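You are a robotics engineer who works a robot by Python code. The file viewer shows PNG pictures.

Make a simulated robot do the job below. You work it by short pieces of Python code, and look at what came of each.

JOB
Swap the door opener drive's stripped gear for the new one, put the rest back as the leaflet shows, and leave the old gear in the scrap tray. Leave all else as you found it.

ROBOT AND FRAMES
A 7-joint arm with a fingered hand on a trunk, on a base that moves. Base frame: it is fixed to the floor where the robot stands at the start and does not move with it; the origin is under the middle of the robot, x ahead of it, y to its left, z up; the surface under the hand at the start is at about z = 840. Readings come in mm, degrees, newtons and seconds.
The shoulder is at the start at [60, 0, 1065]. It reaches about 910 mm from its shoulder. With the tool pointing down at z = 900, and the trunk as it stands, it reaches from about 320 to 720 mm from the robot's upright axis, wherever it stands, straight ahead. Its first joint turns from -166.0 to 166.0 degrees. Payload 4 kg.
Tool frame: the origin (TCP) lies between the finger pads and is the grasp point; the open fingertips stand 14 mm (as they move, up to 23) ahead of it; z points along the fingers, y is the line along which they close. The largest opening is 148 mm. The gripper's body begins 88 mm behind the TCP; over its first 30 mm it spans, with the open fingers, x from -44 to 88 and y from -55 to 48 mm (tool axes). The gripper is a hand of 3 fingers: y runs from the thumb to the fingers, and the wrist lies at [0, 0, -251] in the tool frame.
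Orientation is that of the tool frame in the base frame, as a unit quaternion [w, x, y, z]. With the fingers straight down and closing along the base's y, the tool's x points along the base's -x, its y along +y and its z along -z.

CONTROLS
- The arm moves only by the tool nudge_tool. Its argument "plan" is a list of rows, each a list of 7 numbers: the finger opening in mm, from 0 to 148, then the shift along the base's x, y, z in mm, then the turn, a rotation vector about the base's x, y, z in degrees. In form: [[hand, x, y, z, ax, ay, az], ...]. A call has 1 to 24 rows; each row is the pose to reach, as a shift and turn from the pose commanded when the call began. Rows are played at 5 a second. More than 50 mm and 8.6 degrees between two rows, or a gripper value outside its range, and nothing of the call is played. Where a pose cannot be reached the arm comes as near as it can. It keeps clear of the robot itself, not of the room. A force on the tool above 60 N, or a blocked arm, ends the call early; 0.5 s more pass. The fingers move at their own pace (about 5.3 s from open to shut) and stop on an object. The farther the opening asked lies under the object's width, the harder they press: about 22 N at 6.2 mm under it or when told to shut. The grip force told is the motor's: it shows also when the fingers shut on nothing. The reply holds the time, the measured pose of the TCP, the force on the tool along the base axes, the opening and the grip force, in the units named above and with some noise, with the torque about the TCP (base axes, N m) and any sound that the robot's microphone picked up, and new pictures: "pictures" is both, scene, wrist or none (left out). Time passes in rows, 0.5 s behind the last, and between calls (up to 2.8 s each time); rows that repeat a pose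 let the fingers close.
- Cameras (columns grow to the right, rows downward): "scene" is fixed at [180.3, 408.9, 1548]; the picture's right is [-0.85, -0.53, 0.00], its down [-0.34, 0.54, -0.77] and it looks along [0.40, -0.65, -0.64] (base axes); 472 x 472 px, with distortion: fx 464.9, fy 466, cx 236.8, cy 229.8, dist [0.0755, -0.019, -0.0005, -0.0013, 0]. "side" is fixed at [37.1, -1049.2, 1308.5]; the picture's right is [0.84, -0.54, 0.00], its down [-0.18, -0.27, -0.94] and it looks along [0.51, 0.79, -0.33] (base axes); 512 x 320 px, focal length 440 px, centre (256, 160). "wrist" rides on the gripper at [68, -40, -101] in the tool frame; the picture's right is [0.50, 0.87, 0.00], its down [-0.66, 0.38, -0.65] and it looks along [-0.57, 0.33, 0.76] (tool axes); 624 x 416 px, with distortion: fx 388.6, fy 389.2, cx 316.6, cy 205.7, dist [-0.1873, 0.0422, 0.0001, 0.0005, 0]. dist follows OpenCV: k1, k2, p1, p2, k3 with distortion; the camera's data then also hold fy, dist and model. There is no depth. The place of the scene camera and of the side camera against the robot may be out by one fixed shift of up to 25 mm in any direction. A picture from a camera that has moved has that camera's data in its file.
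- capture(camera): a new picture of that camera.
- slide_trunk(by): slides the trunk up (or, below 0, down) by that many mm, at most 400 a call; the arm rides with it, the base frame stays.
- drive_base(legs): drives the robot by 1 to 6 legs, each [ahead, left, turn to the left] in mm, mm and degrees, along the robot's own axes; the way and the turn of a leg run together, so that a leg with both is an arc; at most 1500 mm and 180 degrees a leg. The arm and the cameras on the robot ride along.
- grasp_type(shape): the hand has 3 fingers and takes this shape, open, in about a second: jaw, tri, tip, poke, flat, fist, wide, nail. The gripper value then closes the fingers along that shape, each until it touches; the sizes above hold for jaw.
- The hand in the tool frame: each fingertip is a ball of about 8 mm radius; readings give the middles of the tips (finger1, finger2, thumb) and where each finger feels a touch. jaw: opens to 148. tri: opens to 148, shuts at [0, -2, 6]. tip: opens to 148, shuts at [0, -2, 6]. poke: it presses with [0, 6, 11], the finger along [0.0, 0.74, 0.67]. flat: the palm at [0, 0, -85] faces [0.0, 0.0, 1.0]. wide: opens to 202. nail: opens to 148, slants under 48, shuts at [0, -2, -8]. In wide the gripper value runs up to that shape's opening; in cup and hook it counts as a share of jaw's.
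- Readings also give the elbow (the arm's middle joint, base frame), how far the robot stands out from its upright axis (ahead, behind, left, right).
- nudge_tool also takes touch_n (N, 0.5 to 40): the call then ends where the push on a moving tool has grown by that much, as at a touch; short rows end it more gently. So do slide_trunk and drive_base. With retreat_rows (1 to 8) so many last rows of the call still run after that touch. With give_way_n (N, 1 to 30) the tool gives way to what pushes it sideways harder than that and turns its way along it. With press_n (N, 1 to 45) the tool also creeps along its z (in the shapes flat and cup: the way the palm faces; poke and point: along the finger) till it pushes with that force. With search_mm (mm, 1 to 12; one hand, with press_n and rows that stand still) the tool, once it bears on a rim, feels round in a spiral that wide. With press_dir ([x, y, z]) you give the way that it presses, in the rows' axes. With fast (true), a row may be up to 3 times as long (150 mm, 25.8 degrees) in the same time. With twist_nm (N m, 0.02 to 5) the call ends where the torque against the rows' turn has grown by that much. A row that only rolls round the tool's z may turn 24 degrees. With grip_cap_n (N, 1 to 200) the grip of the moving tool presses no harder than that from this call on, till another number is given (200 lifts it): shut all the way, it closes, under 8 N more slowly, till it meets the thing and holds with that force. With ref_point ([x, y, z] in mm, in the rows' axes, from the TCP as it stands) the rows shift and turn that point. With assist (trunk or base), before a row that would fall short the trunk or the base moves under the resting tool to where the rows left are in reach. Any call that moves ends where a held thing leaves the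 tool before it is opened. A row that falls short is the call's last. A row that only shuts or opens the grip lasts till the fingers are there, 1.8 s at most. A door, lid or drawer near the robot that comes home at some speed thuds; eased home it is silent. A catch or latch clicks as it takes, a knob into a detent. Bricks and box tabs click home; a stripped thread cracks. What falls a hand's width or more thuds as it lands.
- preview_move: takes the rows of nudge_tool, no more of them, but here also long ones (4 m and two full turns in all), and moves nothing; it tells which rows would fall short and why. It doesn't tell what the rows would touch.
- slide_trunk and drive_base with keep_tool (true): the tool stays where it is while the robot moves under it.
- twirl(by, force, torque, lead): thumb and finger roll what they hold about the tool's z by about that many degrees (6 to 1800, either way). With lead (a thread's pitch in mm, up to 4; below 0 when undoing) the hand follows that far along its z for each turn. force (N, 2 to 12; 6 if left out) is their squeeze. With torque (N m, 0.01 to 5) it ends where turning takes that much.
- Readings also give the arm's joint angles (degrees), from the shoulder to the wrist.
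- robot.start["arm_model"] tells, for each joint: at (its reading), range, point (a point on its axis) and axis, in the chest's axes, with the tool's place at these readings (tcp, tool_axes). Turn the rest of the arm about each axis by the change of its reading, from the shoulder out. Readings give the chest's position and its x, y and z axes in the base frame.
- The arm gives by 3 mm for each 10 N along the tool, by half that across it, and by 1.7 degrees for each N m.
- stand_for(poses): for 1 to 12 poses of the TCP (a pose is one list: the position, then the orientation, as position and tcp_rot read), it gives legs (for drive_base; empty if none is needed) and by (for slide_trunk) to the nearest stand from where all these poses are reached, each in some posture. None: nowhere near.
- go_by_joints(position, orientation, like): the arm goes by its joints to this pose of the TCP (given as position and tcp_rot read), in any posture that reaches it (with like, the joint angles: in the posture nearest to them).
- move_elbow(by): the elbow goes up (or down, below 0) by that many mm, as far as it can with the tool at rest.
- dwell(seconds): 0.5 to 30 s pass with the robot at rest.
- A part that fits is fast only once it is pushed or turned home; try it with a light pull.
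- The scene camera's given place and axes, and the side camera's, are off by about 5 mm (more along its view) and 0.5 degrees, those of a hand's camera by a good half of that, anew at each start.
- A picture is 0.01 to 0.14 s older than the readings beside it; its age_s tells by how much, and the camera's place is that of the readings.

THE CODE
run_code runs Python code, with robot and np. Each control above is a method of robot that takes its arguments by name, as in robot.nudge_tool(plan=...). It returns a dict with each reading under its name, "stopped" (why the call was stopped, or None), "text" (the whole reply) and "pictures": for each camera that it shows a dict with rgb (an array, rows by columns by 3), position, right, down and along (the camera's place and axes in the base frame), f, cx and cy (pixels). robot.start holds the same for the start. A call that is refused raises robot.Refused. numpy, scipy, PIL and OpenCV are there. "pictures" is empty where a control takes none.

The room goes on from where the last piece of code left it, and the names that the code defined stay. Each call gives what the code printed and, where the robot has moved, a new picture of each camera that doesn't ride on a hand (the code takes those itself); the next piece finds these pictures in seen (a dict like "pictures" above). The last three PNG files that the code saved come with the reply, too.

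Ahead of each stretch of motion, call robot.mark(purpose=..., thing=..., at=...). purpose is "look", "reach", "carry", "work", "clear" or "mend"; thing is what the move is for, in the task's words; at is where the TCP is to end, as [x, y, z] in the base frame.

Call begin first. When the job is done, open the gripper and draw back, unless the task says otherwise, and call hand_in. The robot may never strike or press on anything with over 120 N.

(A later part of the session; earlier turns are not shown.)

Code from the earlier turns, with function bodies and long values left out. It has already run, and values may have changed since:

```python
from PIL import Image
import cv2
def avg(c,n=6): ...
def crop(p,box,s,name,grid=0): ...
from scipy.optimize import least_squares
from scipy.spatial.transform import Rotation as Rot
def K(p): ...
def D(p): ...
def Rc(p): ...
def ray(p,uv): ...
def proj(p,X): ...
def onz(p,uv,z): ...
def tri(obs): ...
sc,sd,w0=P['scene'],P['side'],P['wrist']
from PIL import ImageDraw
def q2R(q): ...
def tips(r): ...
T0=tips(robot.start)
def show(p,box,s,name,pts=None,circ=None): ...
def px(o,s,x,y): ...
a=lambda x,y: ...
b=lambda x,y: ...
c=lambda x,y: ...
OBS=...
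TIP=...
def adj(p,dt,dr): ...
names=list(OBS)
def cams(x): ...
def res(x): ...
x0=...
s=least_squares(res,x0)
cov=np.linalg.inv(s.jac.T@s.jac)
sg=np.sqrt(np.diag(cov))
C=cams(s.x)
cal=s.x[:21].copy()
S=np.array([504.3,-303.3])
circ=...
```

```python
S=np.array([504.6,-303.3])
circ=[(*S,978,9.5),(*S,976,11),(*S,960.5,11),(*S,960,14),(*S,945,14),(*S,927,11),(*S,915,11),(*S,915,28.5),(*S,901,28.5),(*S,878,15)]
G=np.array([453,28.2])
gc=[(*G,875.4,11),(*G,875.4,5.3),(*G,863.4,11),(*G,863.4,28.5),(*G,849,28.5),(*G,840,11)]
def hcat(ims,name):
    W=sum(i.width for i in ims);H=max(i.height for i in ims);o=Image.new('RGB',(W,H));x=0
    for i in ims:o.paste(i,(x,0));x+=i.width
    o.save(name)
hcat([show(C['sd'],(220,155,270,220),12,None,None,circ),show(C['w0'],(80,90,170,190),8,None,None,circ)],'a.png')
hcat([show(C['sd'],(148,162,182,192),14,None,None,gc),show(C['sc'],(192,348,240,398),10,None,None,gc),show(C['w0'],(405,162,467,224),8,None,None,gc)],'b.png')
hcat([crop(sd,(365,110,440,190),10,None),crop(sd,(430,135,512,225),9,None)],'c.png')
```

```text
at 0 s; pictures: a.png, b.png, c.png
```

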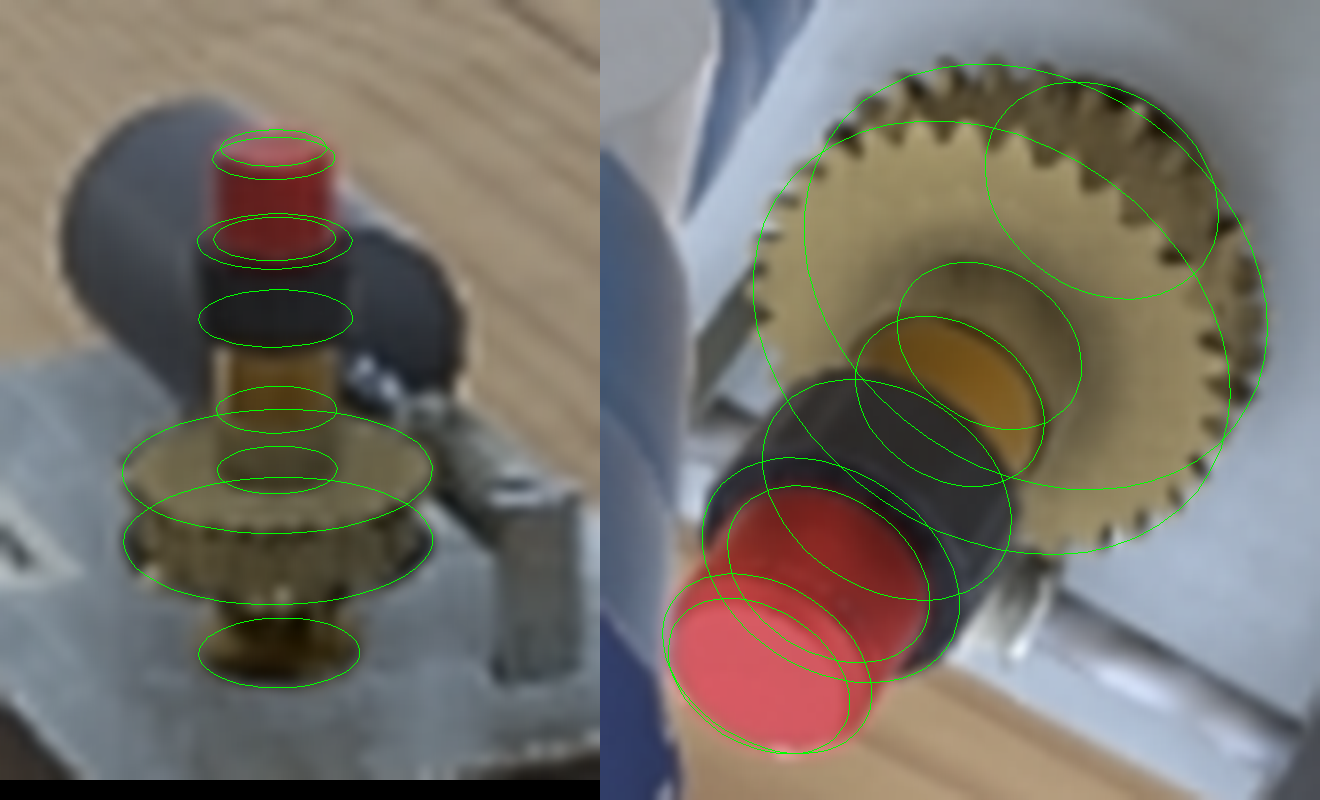

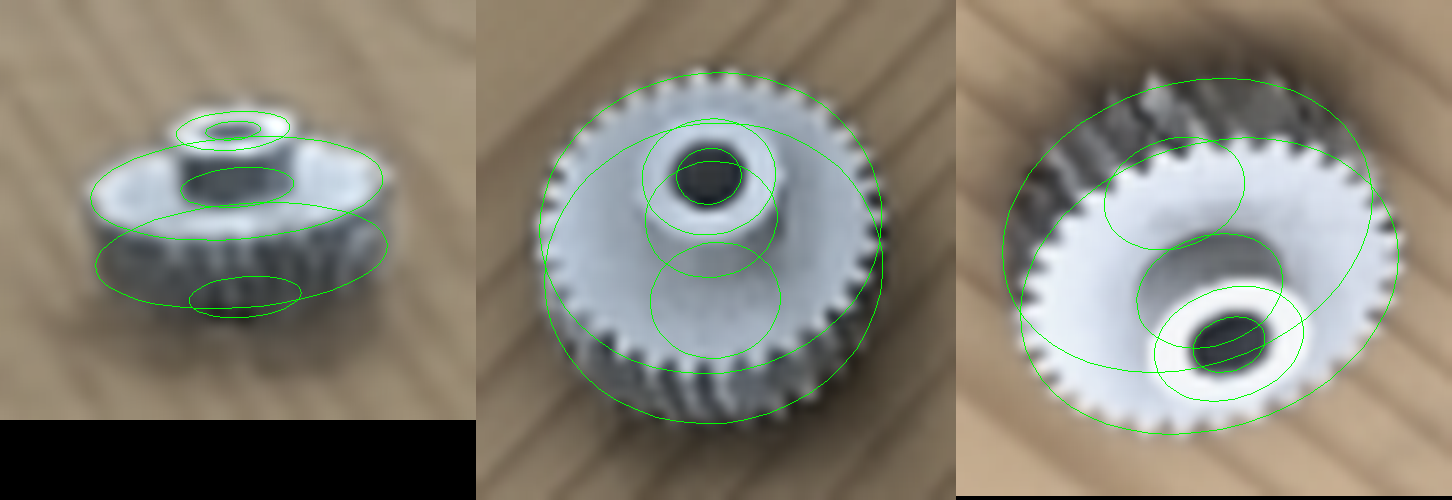

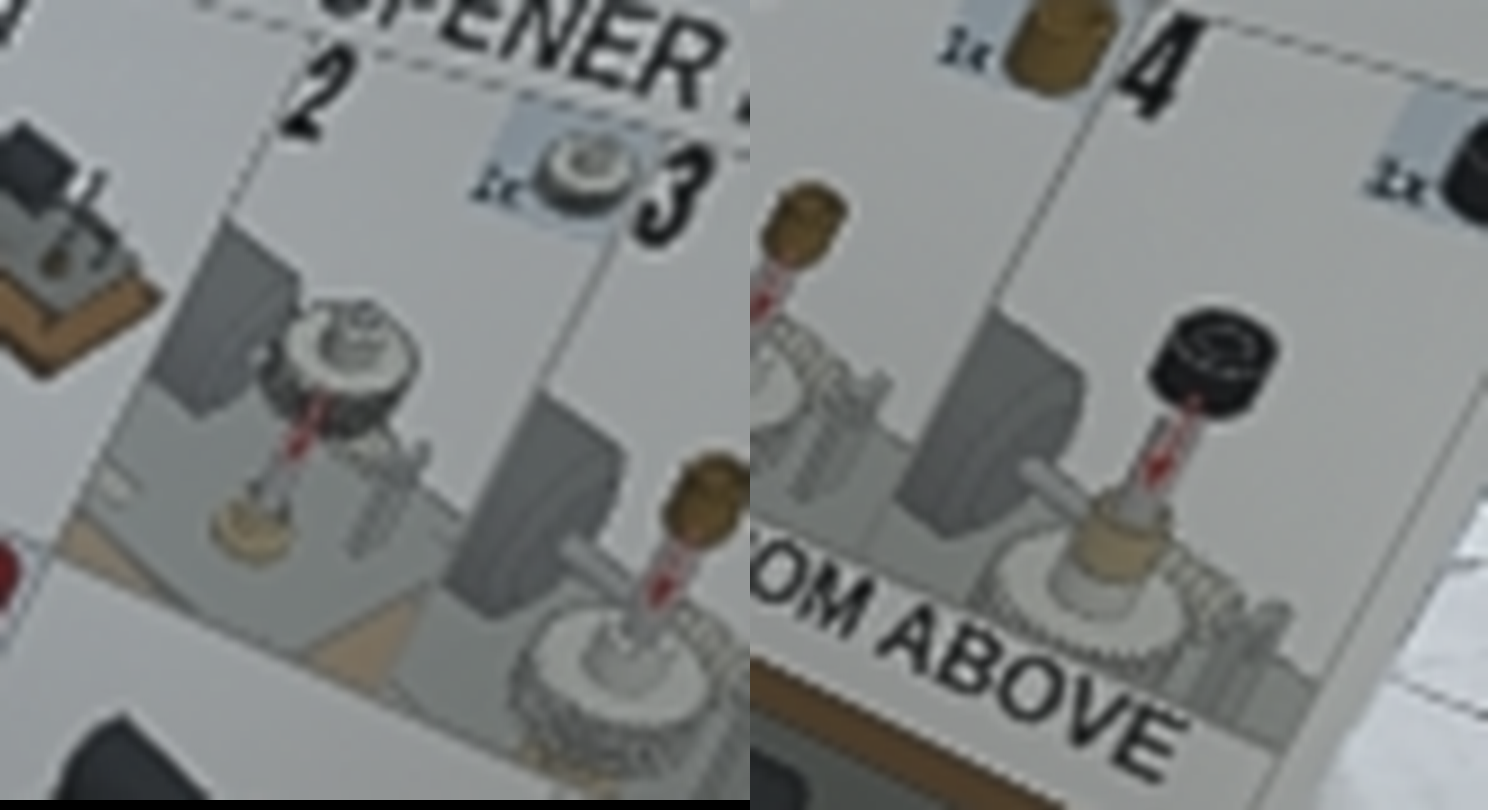

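```python
a_=lambda x,y:px((135,40),5,x,y); b_=lambda x,y:px((310,85),5,x,y)
TL=tri([(C['sc'],a_(50,303)),(C['sd'],b_(303,46))]);BL=tri([(C['sc'],a_(340,903)),(C['sd'],b_(32,590))]);BR=tri([(C['sc'],a_(810,562)),(C['sd'],b_(728,1038))])
print(TL,BL,BR)
TL,BL,BR=TL[0],BL[0],BR[0]
sc2=adj(avg('scene',20),cal[0:3]+cal[3:6],cal[6:9]); sd2=adj(avg('side',20),cal[0:3]+cal[9:12],cal[12:15])
def rect(p,O,U,V,W,H):
    u,v=np.meshgrid(np.linspace(0,1,W),np.linspace(0,1,H))
    X=O+u.reshape(-1,1)*U+v.reshape(-1,1)*V
    m=proj(p,X).reshape(H,W,2).astype(np.float32)
    return cv2.remap(p['rgb'],m[...,0],m[...,1],cv2.INTER_LANCZOS4)
for p,n in[(sc2,'a.png'),(sd2,'b.png')]:
    im=rect(p,TL,BR-BL,BL-TL,1400,1050); Image.fromarray(np.clip(im*1.5,0,255).astype(np.uint8)).save(n)
for uv in[(42,226),(100,196),(130,217),(72,248)]: print('tray',onz(C['sc'],uv,865))
for uv in[(72,256),(130,224)]: print('traybot',onz(C['sc'],uv,840))
for uv in[(237,471),(468,183),(350,326),(0,376)]: print('table',onz(C['sc'],uv,840))
Image.fromarray(rect(sc2,np.array([1000,300,840.]),np.array([0,-1100,0.]),np.array([-800,0,0.]),1100,800)).save('c.png')
```

```text
(array([ 863.7, -321.7, 1103.7]), [array([0.2, 0.5]), array([ 0.2, -0.4])]) (array([ 716.5, -308. ,  842.3]), [array([0.1, 0.2]), array([ 0.2, -0.2])]) (array([ 670.6, -720.2,  841.8]), [array([-0.4, -0.9]), array([-1.1,  1.3])])
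tray [995.97 -76.78 865.  ]
tray [ 969.82 -230.67  865.  ]
tray [ 850.61 -205.98  865.  ]
tray [882.58 -59.17 865.  ]
traybot [888.65 -57.39 840.  ]
traybot [ 857.08 -207.7   840.  ]
table [342.7  136.04 840.  ]
table [ 213.25 -805.88  840.  ]
table [ 299.17 -195.71  840.  ]
table [764.88 212.73 840.  ]
at 0 s; pictures: a.png, b.png, c.png
```

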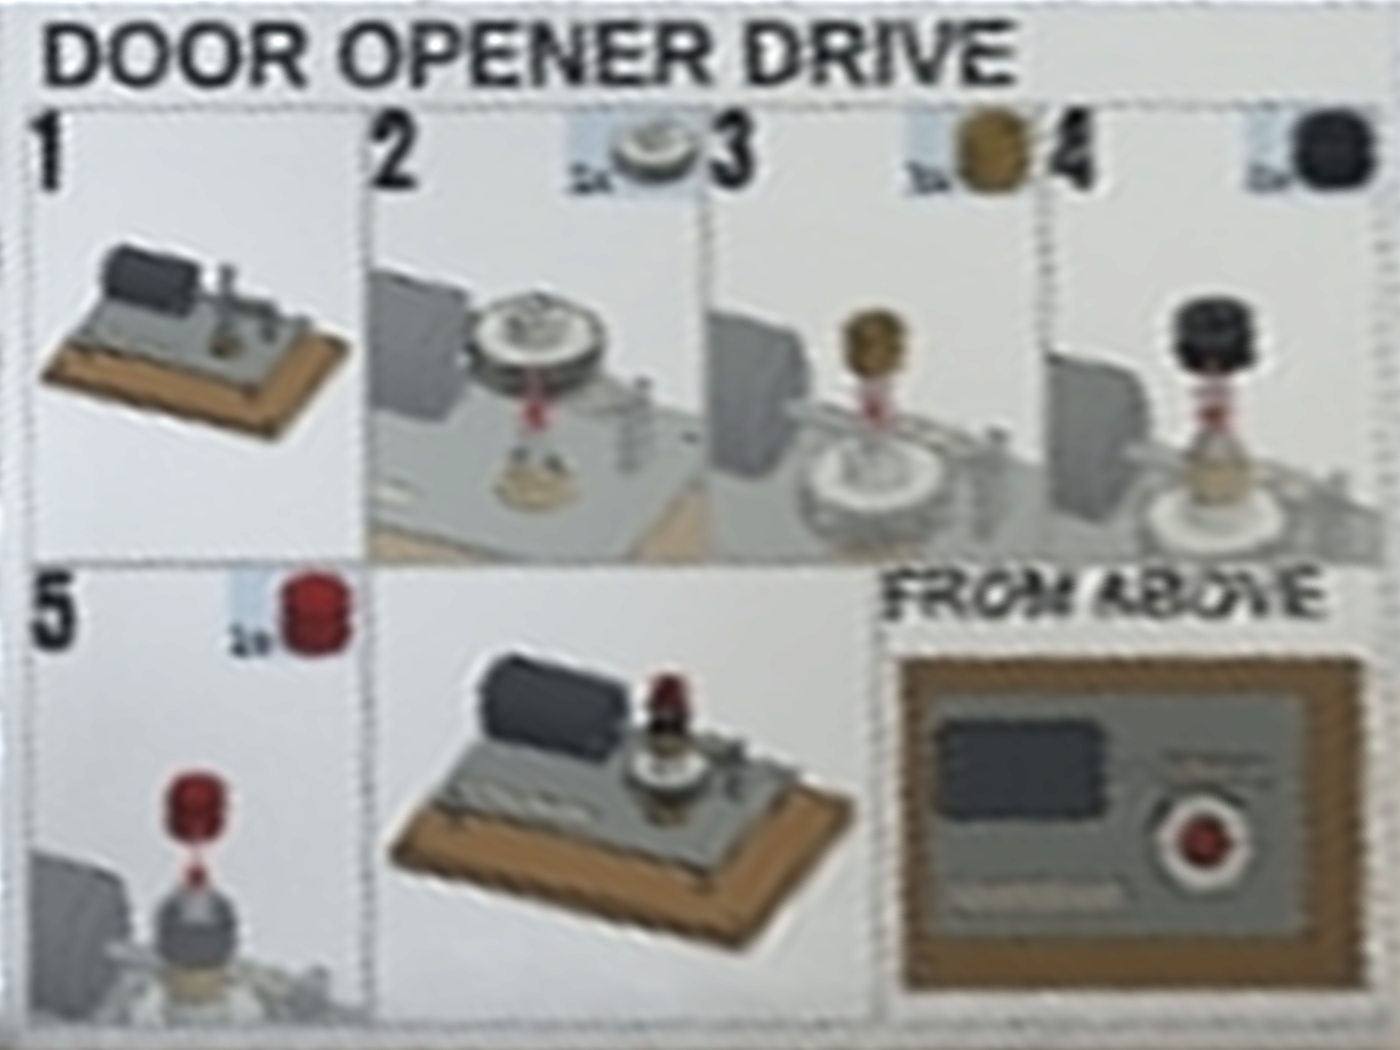

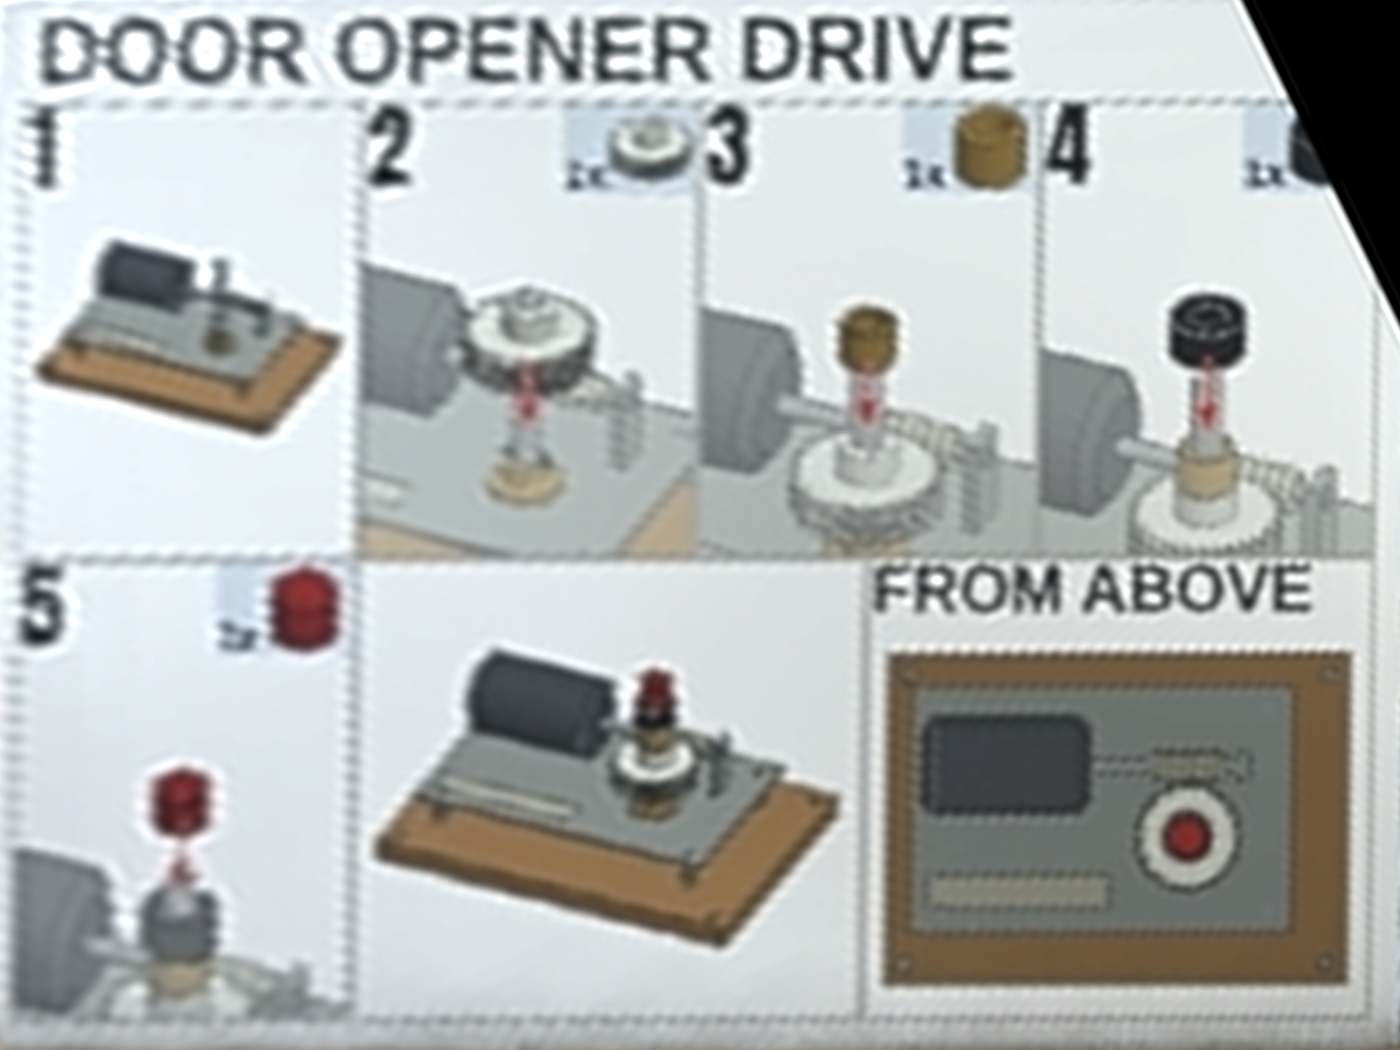

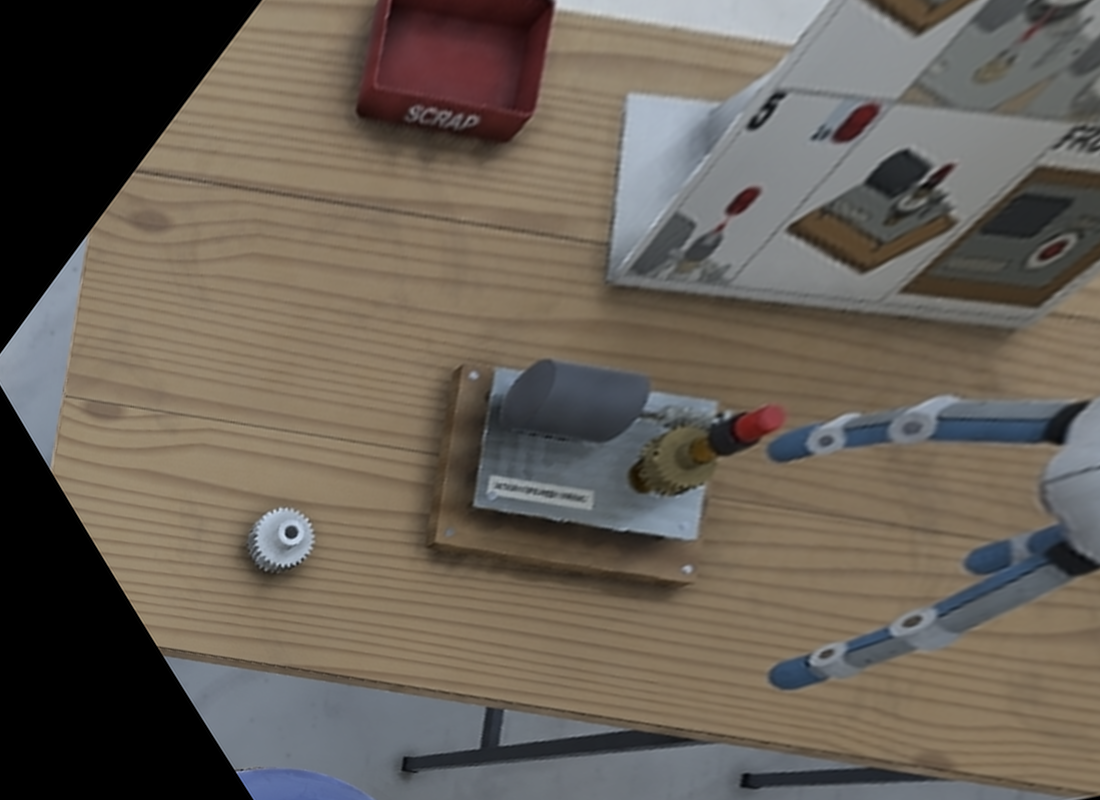

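```python
Rd=q2R([0,0,1,0])
def R2q(R):
    q=Rot.from_matrix(R).as_quat(); return [q[3],q[0],q[1],q[2]]
def rv(v): return Rot.from_rotvec(np.radians(v)).as_matrix()
for tilt in[0,10,20,30,45]:
    print(tilt,robot.stand_for(poses=[[505,-303,1010,0,0,1,0],[505,-303,915,0,0,1,0],[453,28,862,0,0,1,0],[912,-130,875]+R2q(rv([0,-tilt,0])@Rd)]))
print('foot',onz(C['sc'],(369,379),0), onz(C['sc'],(430,263),0))
for z in[800,850,900,950]:
    print(z,'side body',onz(C['sd'],(84,205),z),'scene',[onz(C['sc'],uv,z)[:2] for uv in[(331,470),(345,437),(375,410),(420,398)]])
for z in[300,400,500,600,700]: print('leg',onz(C['sd'],(157,318),z))
crop(sd,(0,90,220,320),4,'a.png');crop(sc,(280,230,472,472),4,'b.png')
```

```text
0 {'stopped': None, 'text': 'legs: [[300.0, -150.0, 0.0]]\nby: -200.0', 'legs': [[300.0, -150.0, 0.0]], 'by': -200.0, 'pictures': {}}
10 {'stopped': None, 'text': 'legs: [[300.0, -150.0, 0.0]]\nby: -200.0', 'legs': [[300.0, -150.0, 0.0]], 'by': -200.0, 'pictures': {}}
20 {'stopped': None, 'text': 'legs: [[300.0, -150.0, 0.0]]\nby: -200.0', 'legs': [[300.0, -150.0, 0.0]], 'by': -200.0, 'pictures': {}}
30 {'stopped': None, 'text': 'legs: [[300.0, -150.0, 0.0]]\nby: -200.0', 'legs': [[300.0, -150.0, 0.0]], 'by': -200.0, 'pictures': {}}
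45 {'stopped': None, 'text': 'legs: [[225.0, -75.0, 0.0]]\nby: -200.0', 'legs': [[225.0, -75.0, 0.0]], 'by': -200.0, 'pictures': {}}
foot [ 290.89 -705.08   -0.  ] [  259.24 -1452.46     0.  ]
800 side body [244.58  92.1  800.  ] scene [array([231.58,  44.3 ]), array([232.1 , -14.49]), array([206.54, -84.62]), array([ 149.22, -147.12])]
850 side body [224.3 -22.8 850. ] scene [array([228.25,  67.75]), array([228.74,  12.93]), array([204.9 , -52.46]), array([ 151.46, -110.74])]
900 side body [ 204.02 -137.69  900.  ] scene [array([224.93,  91.21]), array([225.38,  40.36]), array([203.27, -20.3 ]), array([153.69, -74.36])]
950 side body [ 183.74 -252.59  950.  ] scene [array([221.6 , 114.67]), array([222.02,  67.78]), array([201.63,  11.86]), array([155.92, -37.99])]
leg [438.24 159.35 300.  ]
leg [398.59  37.33 400.  ]
leg [358.94 -84.68 500.  ]
leg [ 319.29 -206.7   600.  ]
leg [ 279.64 -328.71  700.  ]
at 0 s; pictures: scene, side, a.png, b.png
```

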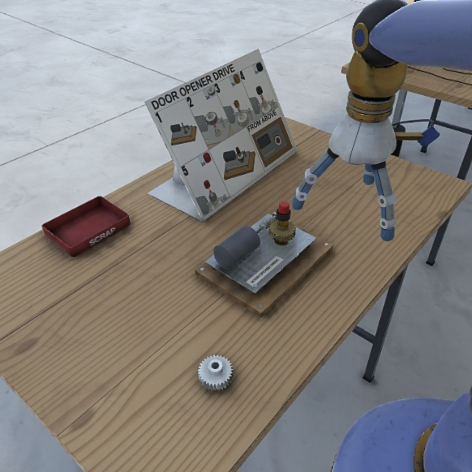

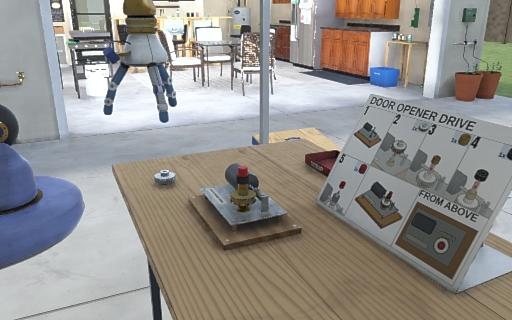

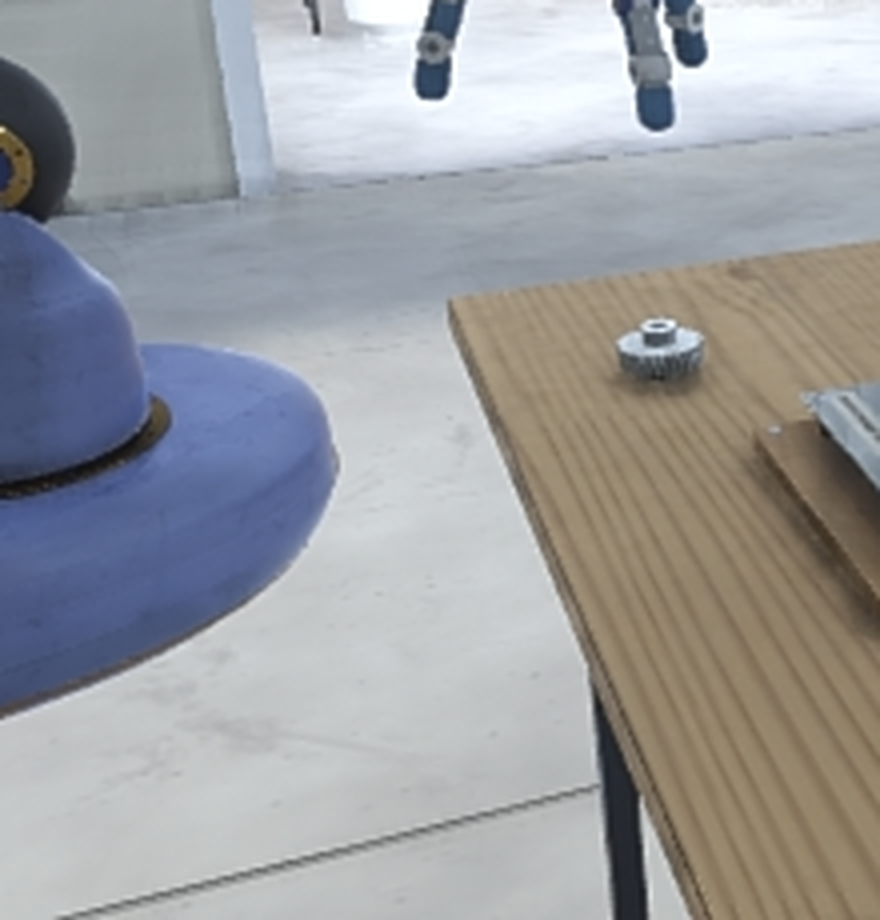

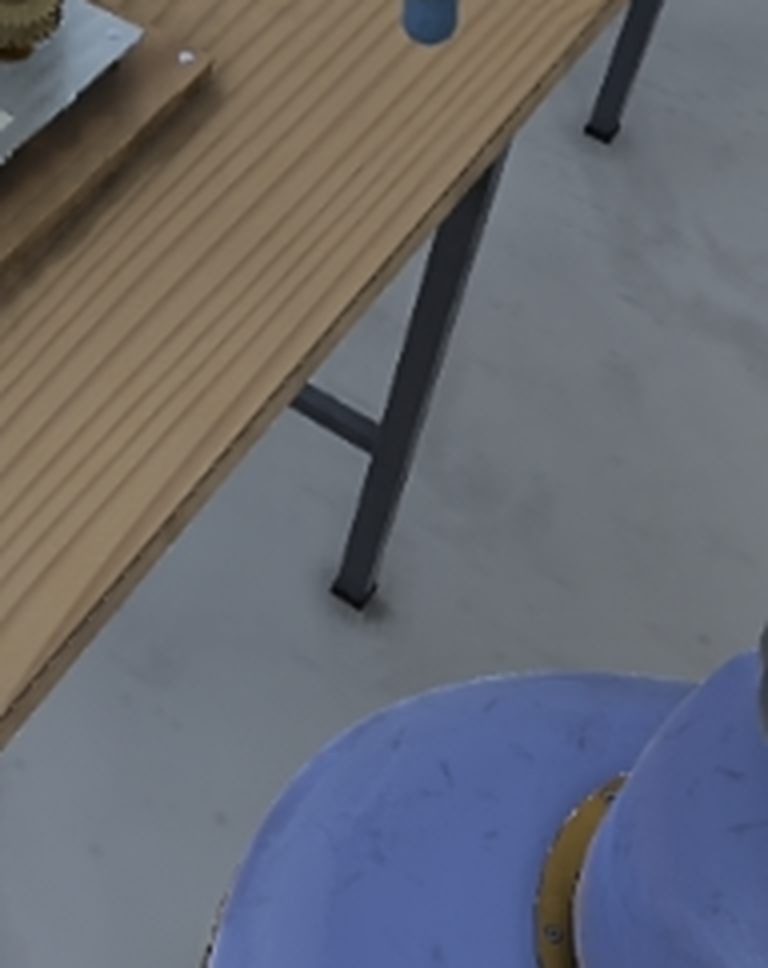

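```python
from scipy.interpolate import PchipInterpolator
LOG=[]; last=robot.start
cmd=dict(p=np.array([342.0,-199.4,1110.3]),R=Rd.copy(),h=148.)
def brief(r):
    print('\n'.join(l for l in r['text'].split('\n') if not l.startswith(('chest axes','stands out','elbow','shape','robot x','trunk'))))
def play(Ps,Rs=None,Hs=None,pr=True,**kw):
    global last
    n=len(Ps); Rs=Rs if Rs is not None else [cmd['R']]*n
    Hs=np.broadcast_to(cmd['h'] if Hs is None else Hs,(n,))
    plan=[[float(h),*map(float,np.array(p)-cmd['p']),*map(float,np.degrees(Rot.from_matrix(R@cmd['R'].T).as_rotvec()))] for p,R,h in zip(Ps,Rs,Hs)]
    r=robot.nudge_tool(plan=plan,**kw); last=r; LOG.append(r)
    cmd['h']=float(Hs[-1])
    if r['stopped'] or 'press_n' in kw or 'give_way_n' in kw:
        cmd['p']=np.array(r['position'],float); cmd['R']=Rs[-1] if np.allclose(Rs[-1],cmd['R']) else q2R(r['tcp_rot'])
    else: cmd['p']=np.array(Ps[-1],float); cmd['R']=Rs[-1]
    if pr: print('stopped:',r['stopped'],'cmd',cmd['p']); brief(r)
    return r
def curve(way,rad=30):
    W=[np.array(w,float) for w in way]; out=[W[0]]
    for i in range(1,len(W)-1):
        a,b,c=W[i-1],W[i],W[i+1]; la,lc=np.linalg.norm(a-b),np.linalg.norm(c-b)
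        p0=b+(a-b)/la*min(rad,la/2); p2=b+(c-b)/lc*min(rad,lc/2)
        for t in np.linspace(0,1,12): out.append((1-t)**2*p0+2*t*(1-t)*b+t*t*p2)
    out.append(W[-1]); out=np.array(out); s=np.r_[0,np.cumsum(np.linalg.norm(np.diff(out,axis=0),axis=1))]
    return out,s
def ease(n,k=3):
    v=np.minimum(np.minimum(np.arange(1,n+1),np.arange(n,0,-1))-0.4,k); return np.cumsum(v)/v.sum()
def path(way,n=None,v=32,rad=30):
    o,s=curve([cmd['p']]+list(way),rad); n=n or int(min(24,max(3,np.ceil(s[-1]/v)+3)))
    u=ease(n); return np.array([np.interp(u*s[-1],s,o[:,i]) for i in range(3)]).T,u
def go(way,R=None,h=None,n=None,v=32,rad=30,**kw):
    Ps,u=path(way,n,v,rad); Rs=None
    if R is not None:
        w=Rot.from_matrix(R@cmd['R'].T).as_rotvec(); Rs=[Rot.from_rotvec(w*t).as_matrix()@cmd['R'] for t in u]
    return play(Ps,Rs,h,**kw)
r=robot.capture(camera='wrist'); print(r['text'])
print(np.std([robot.capture(camera='wrist')['pictures']['wrist']['position'] for _ in range(6)],0))
robot.mark(purpose='reach',thing='red cap',at=[504.6,-303.3,976.5])
r=go([[490,-294,1050],[504.6,-303.3,1003]],h=44,n=16)
w1=avg('wrist'); print({k:v for k,v in w1.items() if k!='rgb'})
show(adj(w1,cal[15:18],cal[18:21]),(0,0,624,416),2,'a.png',tips(r),circ)
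```

```text
taken
[0. 0. 0.]
stopped: None cmd [ 504.6 -303.3 1003. ]
t: 3.6
position: [505.0, -303.3, 1001.9]
tcp_rot: [-0.001, -0.001, 1.0, 0.0]
wrist_force: [0.9, 0.3, -0.4]
moment: [0.02, -0.02, 0.0]
opening: 42.9
finger_force: 0.1
fingertips: [[25.5, 13.8, 5.2], [-25.6, 15.3, 5.7], [0.2, -29.9, 6.3]]
joint angles: [11.1, 39.4, -38.7, 74.4, 24.3, 74.5, -139.8]
joints allow a turn about the tool's z of: [330.0, -40.0]
chest position: [0.4, -0.9, 1065.3]
{'position': array([ 437.5, -343. , 1103.3]), 'right': array([-0.5 ,  0.87,  0.  ]), 'down': array([0.66, 0.38, 0.65]), 'along': array([ 0.56,  0.33, -0.76]), 'f': 388.6, 'cx': 316.6, 'cy': 205.7, 'fy': 389.2, 'dist': array([-0.19,  0.04,  0.  ,  0.  ,  0.  ]), 'model': 'radial', 'age_s': 0.037}
at 4 s; pictures: scene, side, a.png
```

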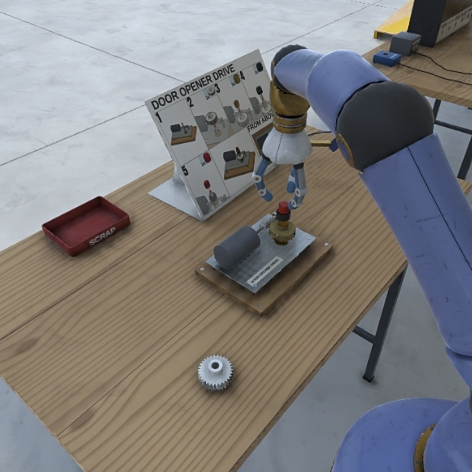

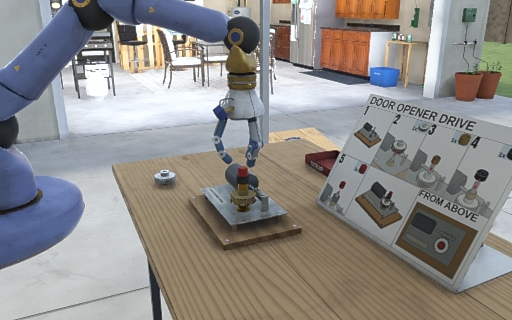

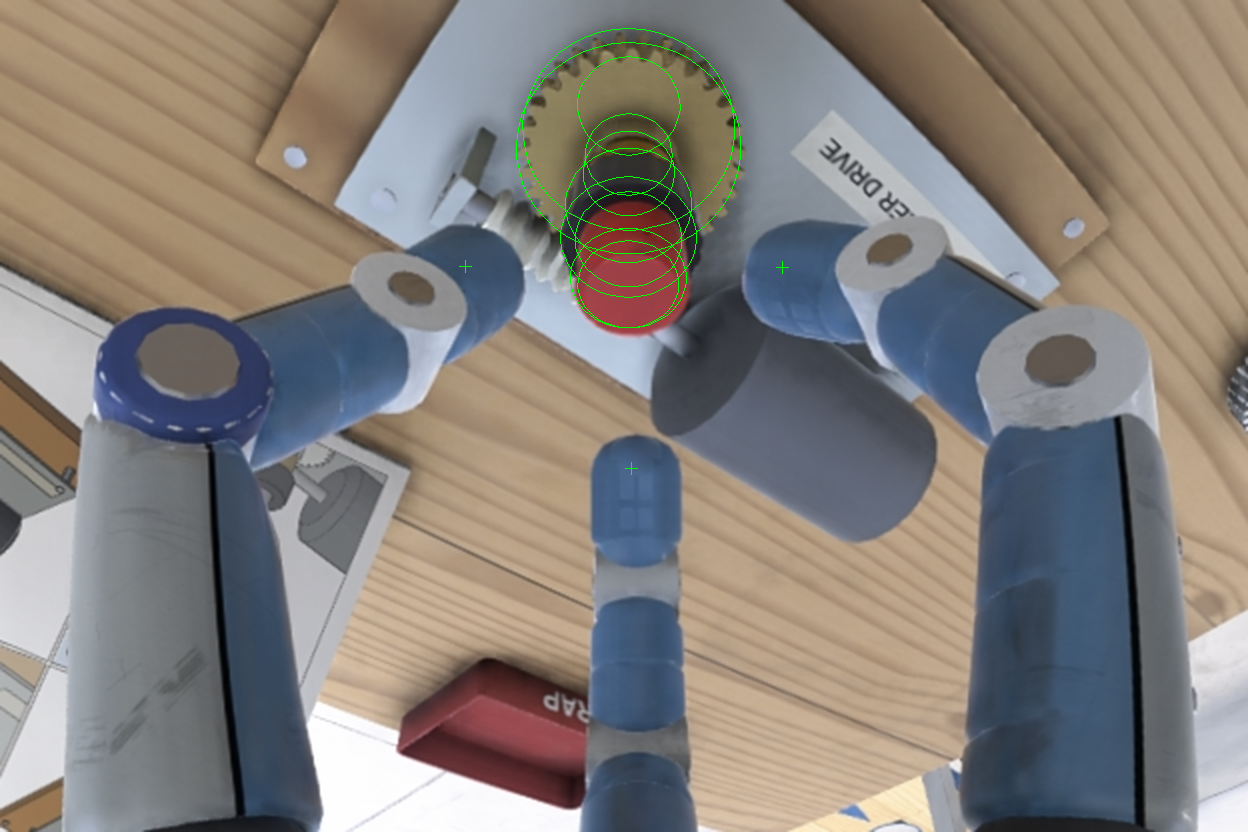

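```python
r1=r
def tiles(items,name,half=8,s=16):
    ims=[]
    for p,uv in items:
        x0,y0=int(round(uv[0]))-half,int(round(uv[1]))-half
        im=crop(p,(x0,y0,x0+2*half+1,y0+2*half+1),s,None); d=ImageDraw.Draw(im)
        x,y=(uv[0]+.5-x0)*s,(uv[1]+.5-y0)*s
        d.line([x-8,y,x+8,y],fill=(255,0,0)); d.line([x,y-8,x,y+8],fill=(255,0,0)); d.text((2,2),'%.1f %.1f'%tuple(uv),fill=(255,255,0)); ims.append(im)
    w=ims[0].width; nc=5; o=Image.new('RGB',(w*nc,w*((len(ims)+nc-1)//nc)))
    for i,im in enumerate(ims): o.paste(im,(w*(i%nc),w*(i//nc)))
    o.save(name)
W0={'A':c(215,9),'B':c(622,277),'a':c(219,79),'b':c(597,318),'l1':c(400,220),'l2':c(382,247),'BL':c(231,444),'bB':c(653,272)}
W1={'Dd':c(294,157),'B':c(1073,228),'d':c(334,204),'b':c(1060,285),'l1':c(833,110),'l2':c(791,154),'BL':c(410,468),'bB':c(1110,223)}
tiles([(w0,v) for v in W0.values()]+[(w1,v) for v in W1.values()],'a.png')
crop(w1,(205,10,385,180),6,'b.png')
s1=avg('side');c1=avg('scene')
hcat([show(adj(c1,cal[0:3]+cal[3:6],cal[6:9]),(245,165,320,245),9,None,tips(r1)),show(adj(s1,cal[0:3]+cal[9:12],cal[12:15]),(205,125,275,205),9,None,tips(r1))],'c.png')
```

```text
at 4 s; pictures: a.png, b.png, c.png
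```

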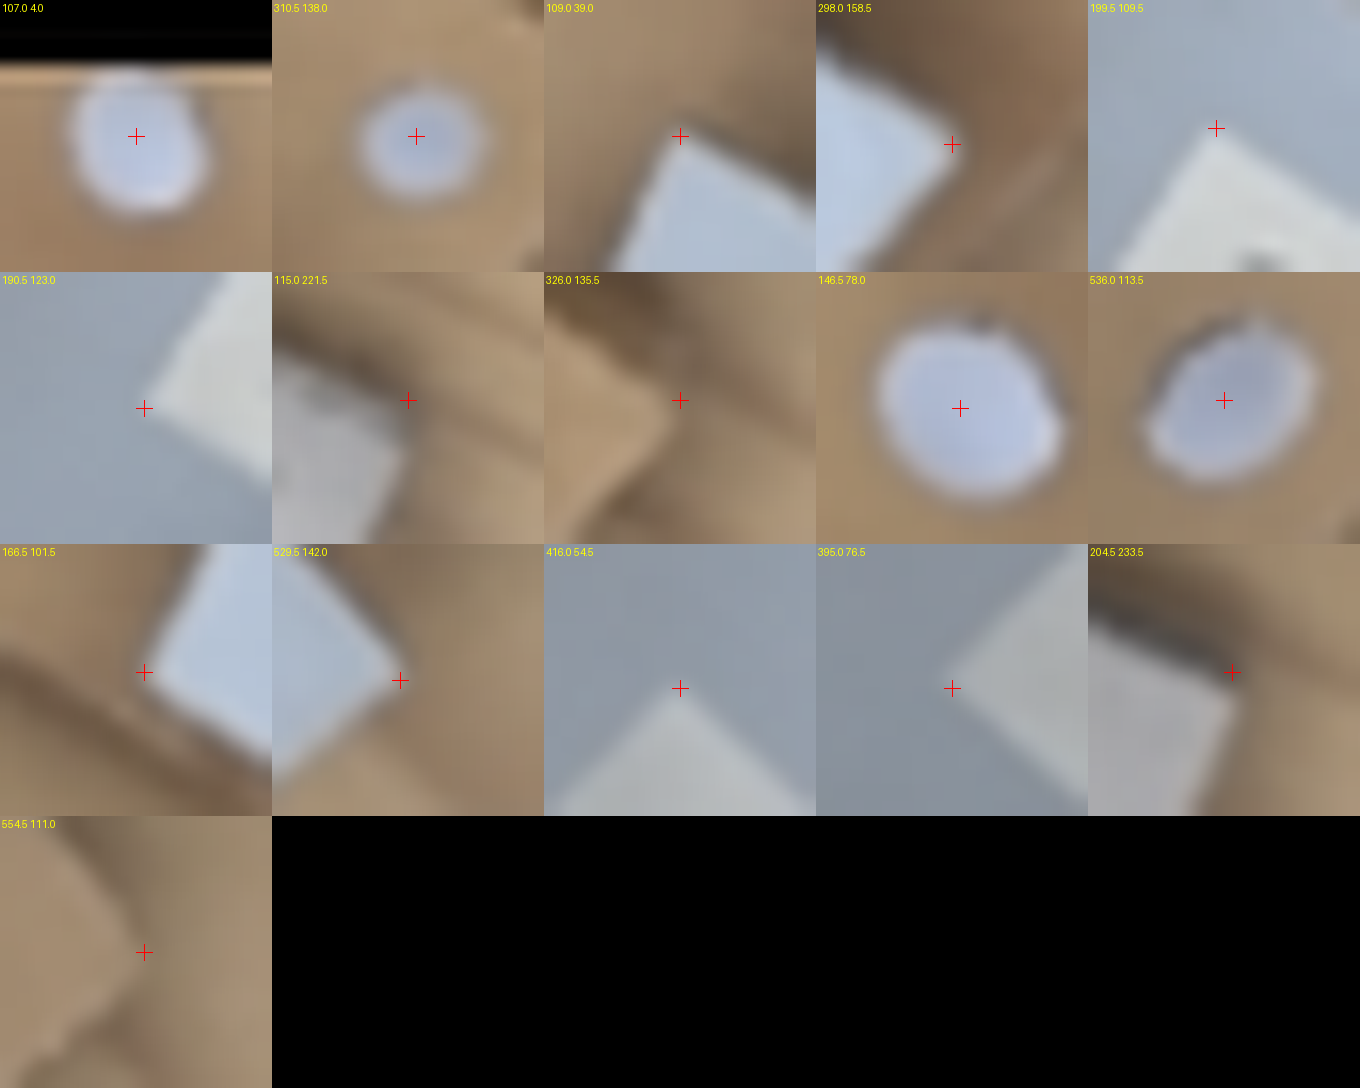

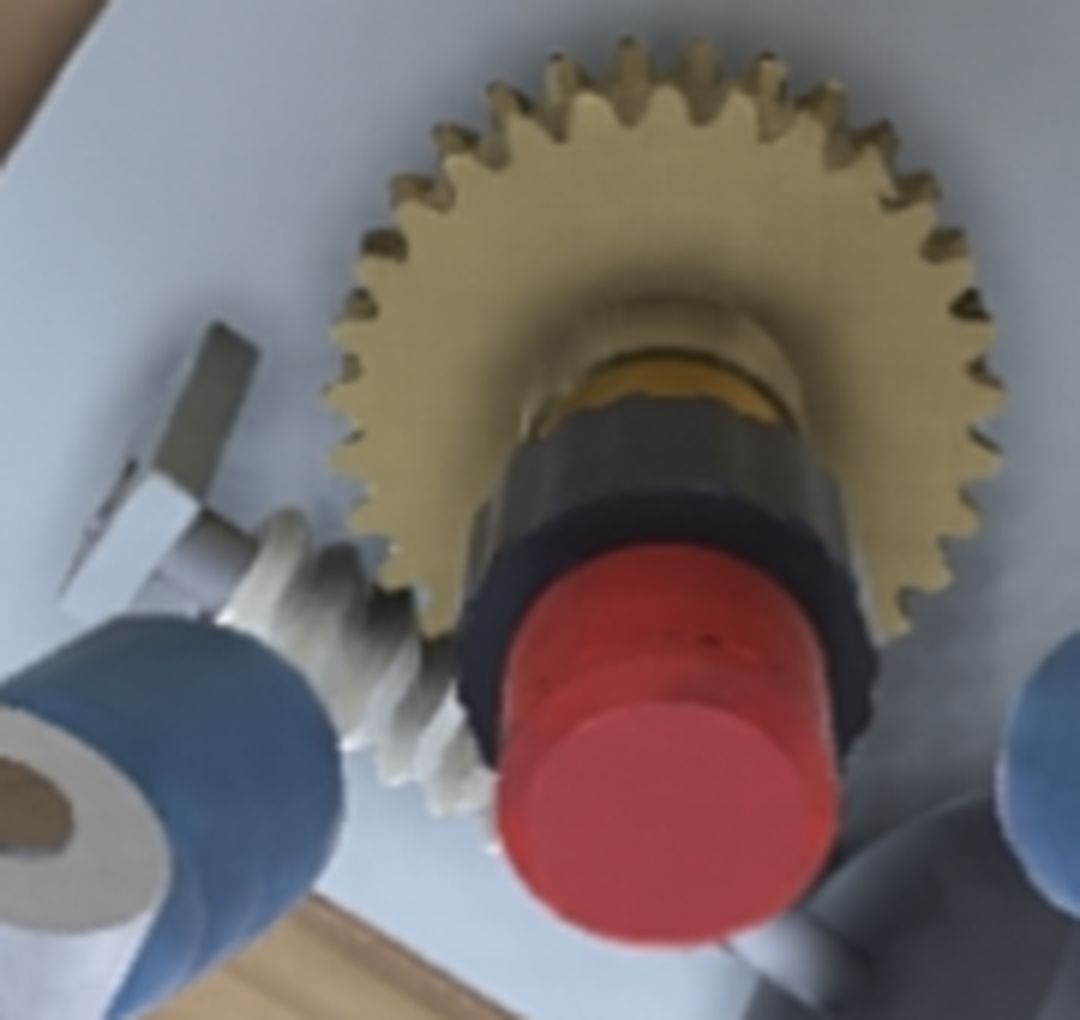

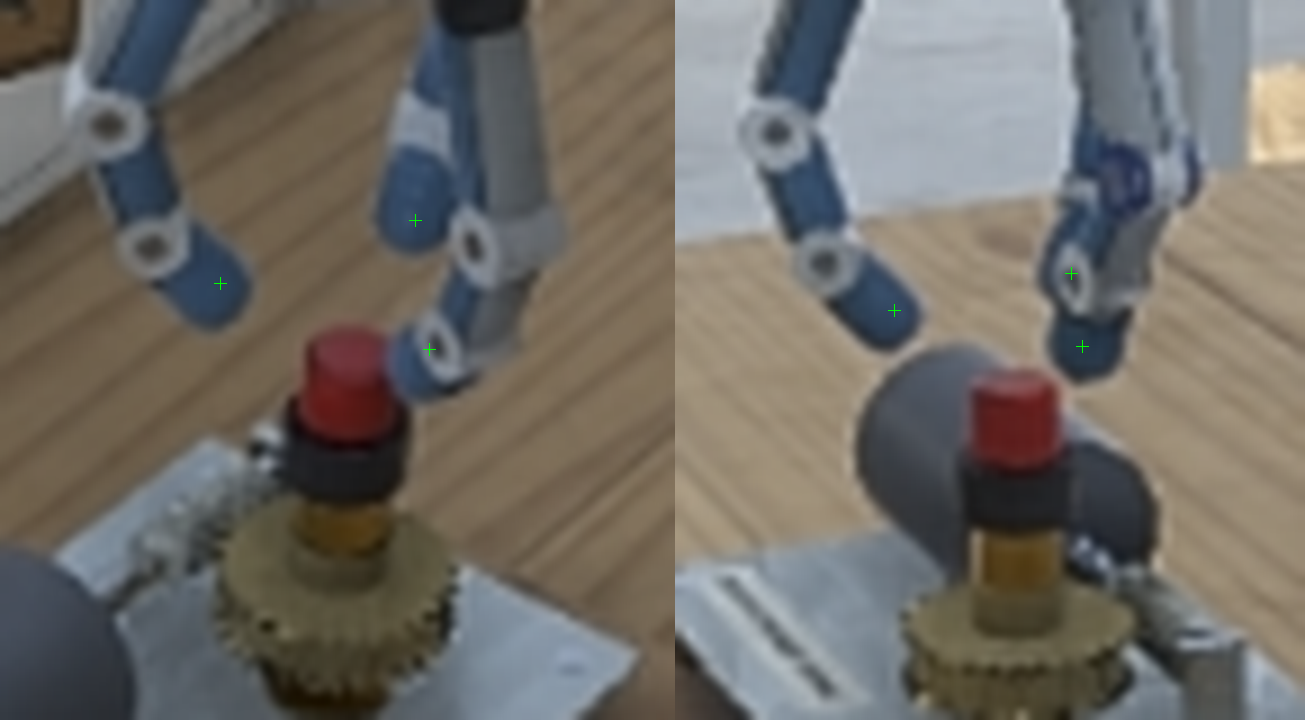

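```python
W0={'A':(107.2,4.3),'B':(310.9,138.4),'a':(109,38.4),'b':(298.6,158.4),'l1':(199.4,109.5),'l2':(190.6,122.8),'BL':(115,224.3),'new':OBS['new']['w0'],'cap':(99.8,173.7)}
W1={'Dd':(146.9,78.1),'B':(536.4,113.7),'d':(166.3,101.9),'b':(529.9,141.8),'l1':(415.8,54),'l2':(394.4,76.1),'BL':(205,235),'cap':px((205,10),6,668,823)}
WV={'w0':(w0,W0),'w1':(w1,W1)}
FX={'sc':{n:o['sc'] for n,o in OBS.items() if 'sc' in o},'sd':{n:o['sd'] for n,o in OBS.items() if 'sd' in o}}
FX['sc'].update(l1=a(516,347),l2=a(483,329))
T1=np.array([505,-303.3,1002.2])+np.array([[25.7,14.8,6],[-25.7,14.8,6],[0,-29.7,6]])@Rd.T
KN={'sc':[(X,uv,0.8) for X,uv in zip(T0,TIP['sc'])]+[(T1[1],px((245,165),9,215,292),.6),(T1[2],px((245,165),9,415,220),.6),(T1[0],px((245,165),9,424,362),.6)],
    'sd':[(X,uv,0.8) for X,uv in zip(T0,TIP['sd'])]+[(T1[0],px((205,125),9,888-675,317),.5),(T1[2],px((205,125),9,1085-675,348),.5)]}
def wadj(p,m,e=np.zeros(6)):
    R=Rc(p); return adj(p,R.T@m[:3]+e[:3],R.T@m[3:]+e[3:])
def bundle(verbose=True,extra=None):
    global cal,mount,PT,EW
    names=sorted({n for _,o in WV.values() for n in o}|{n for o in FX.values() for n in o}); nv=len(WV)
    def un(x): return dict(sc=adj(sc,x[0:3]+x[3:6],x[6:9]),sd=adj(sd,x[0:3]+x[9:12],x[12:15])),x[15:21],x[21:21+6*nv].reshape(-1,6),dict(zip(names,x[21+6*nv:].reshape(-1,3)))
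    def res(x):
        C,m,E,X=un(x); r=[x[0:3]/14,x[3:6]/3.5,x[6:9]/.35,x[9:12]/3.5,x[12:15]/.35,m[:3]/[1.5,1.5,2.5],m[3:]/.25,(E/[.3,.3,.3,.07,.07,.07]).ravel()]
        for k,o in FX.items():
            r.append(((proj(C[k],[X[n] for n in o])-list(o.values()))/0.5).ravel())
            for Y,uv,sg in KN[k]: r.append((proj(C[k],Y)[0]-uv)/sg)
        for (p,o),e in zip(WV.values(),E): r.append(((proj(wadj(p,m,e),[X[n] for n in o])-list(o.values()))/0.35).ravel())
        r.append([(X[n][2]-X['A'][2])/.1 for n in['B','C','Dd']]); r.append([(X[n][2]-X['a'][2])/.15 for n in ['b','c','d','l1','l2']])
        r.append((proj(wadj(w0,m),T0)-TIP['w0']).ravel()/5)
        if extra: r.append(extra(C,m,X))
        return np.concatenate(r)
    X0=[]
    for n in names:
        ob=[(p,o[n]) for p,o in WV.values() if n in o]+[(C[k],o[n]) for k,o in FX.items() if n in o]
        X0.append(tri(ob)[0] if len(ob)>1 else onz(*ob[0],870))
    s=least_squares(res,np.r_[cal[:15],np.zeros(6+6*nv),np.ravel(X0)],loss='soft_l1',f_scale=2)
    sg=np.sqrt(np.diag(np.linalg.inv(s.jac.T@s.jac))); Cn,mount,E,PT=un(s.x); C.update(Cn); cal=s.x[:21].copy(); EW=dict(zip(WV,E))
    print('cost',s.cost,len(s.fun)-len(s.x),'mount',mount,sg[15:21]); print(E)
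    for n,e in zip(names,sg[21+6*nv:].reshape(-1,3)): print(n,PT[n],e)
bundle()
def SC(n=6): return adj(avg('scene',n),cal[0:3]+cal[3:6],cal[6:9])
def SD(n=6): return adj(avg('side',n),cal[0:3]+cal[9:12],cal[12:15])
S=PT['cap'][:2]; dz=PT['cap'][2]-978
circ=[(*S,z+dz,r_) for z,r_ in[(978,9),(976,11),(960.5,11),(960,14),(945,14),(927,11),(915,11.5),(915,28.5)]]
show(wadj(w1,mount,EW['w1']),(205,10,385,180),6,'b.png',None,circ)
```

```text
cost 14.478640957633147 69 mount [ 0.4  -0.54 -0.8  -0.41  0.19  0.13] [0.81 0.83 0.93 0.18 0.13 0.14]
[[ 0.15  0.09  0.09  0.04 -0.02 -0.03]
 [-0.25 -0.17 -0.08 -0.02  0.01  0.03]]
A [ 425.76 -369.48  857.16] [0.78 0.95 0.89]
B [ 461.79 -137.5   857.15] [0.87 0.93 0.89]
BL [ 713.39 -303.63  848.39] [2.87 0.97 2.63]
C [ 615.13 -160.77  857.16] [1.82 1.74 0.9 ]
Dd [ 579.47 -392.95  857.16] [0.95 0.93 0.9 ]
a [ 444.77 -352.02  879.99] [0.74 0.88 0.82]
b [ 477.26 -143.08  879.95] [0.83 0.91 0.83]
c [ 607.17 -163.67  879.99] [1.74 1.68 0.83]
cap [ 504.72 -303.18  978.82] [0.71 0.72 0.84]
d [ 576.24 -372.06  880.  ] [0.87 0.87 0.83]
l1 [ 473.26 -252.98  880.  ] [0.72 0.77 0.83]
l2 [ 491.23 -255.66  880.01] [0.73 0.77 0.83]
new [453.41  28.86 876.71] [1.2  1.32 1.33]
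at 4 s; pictures: b.png
```

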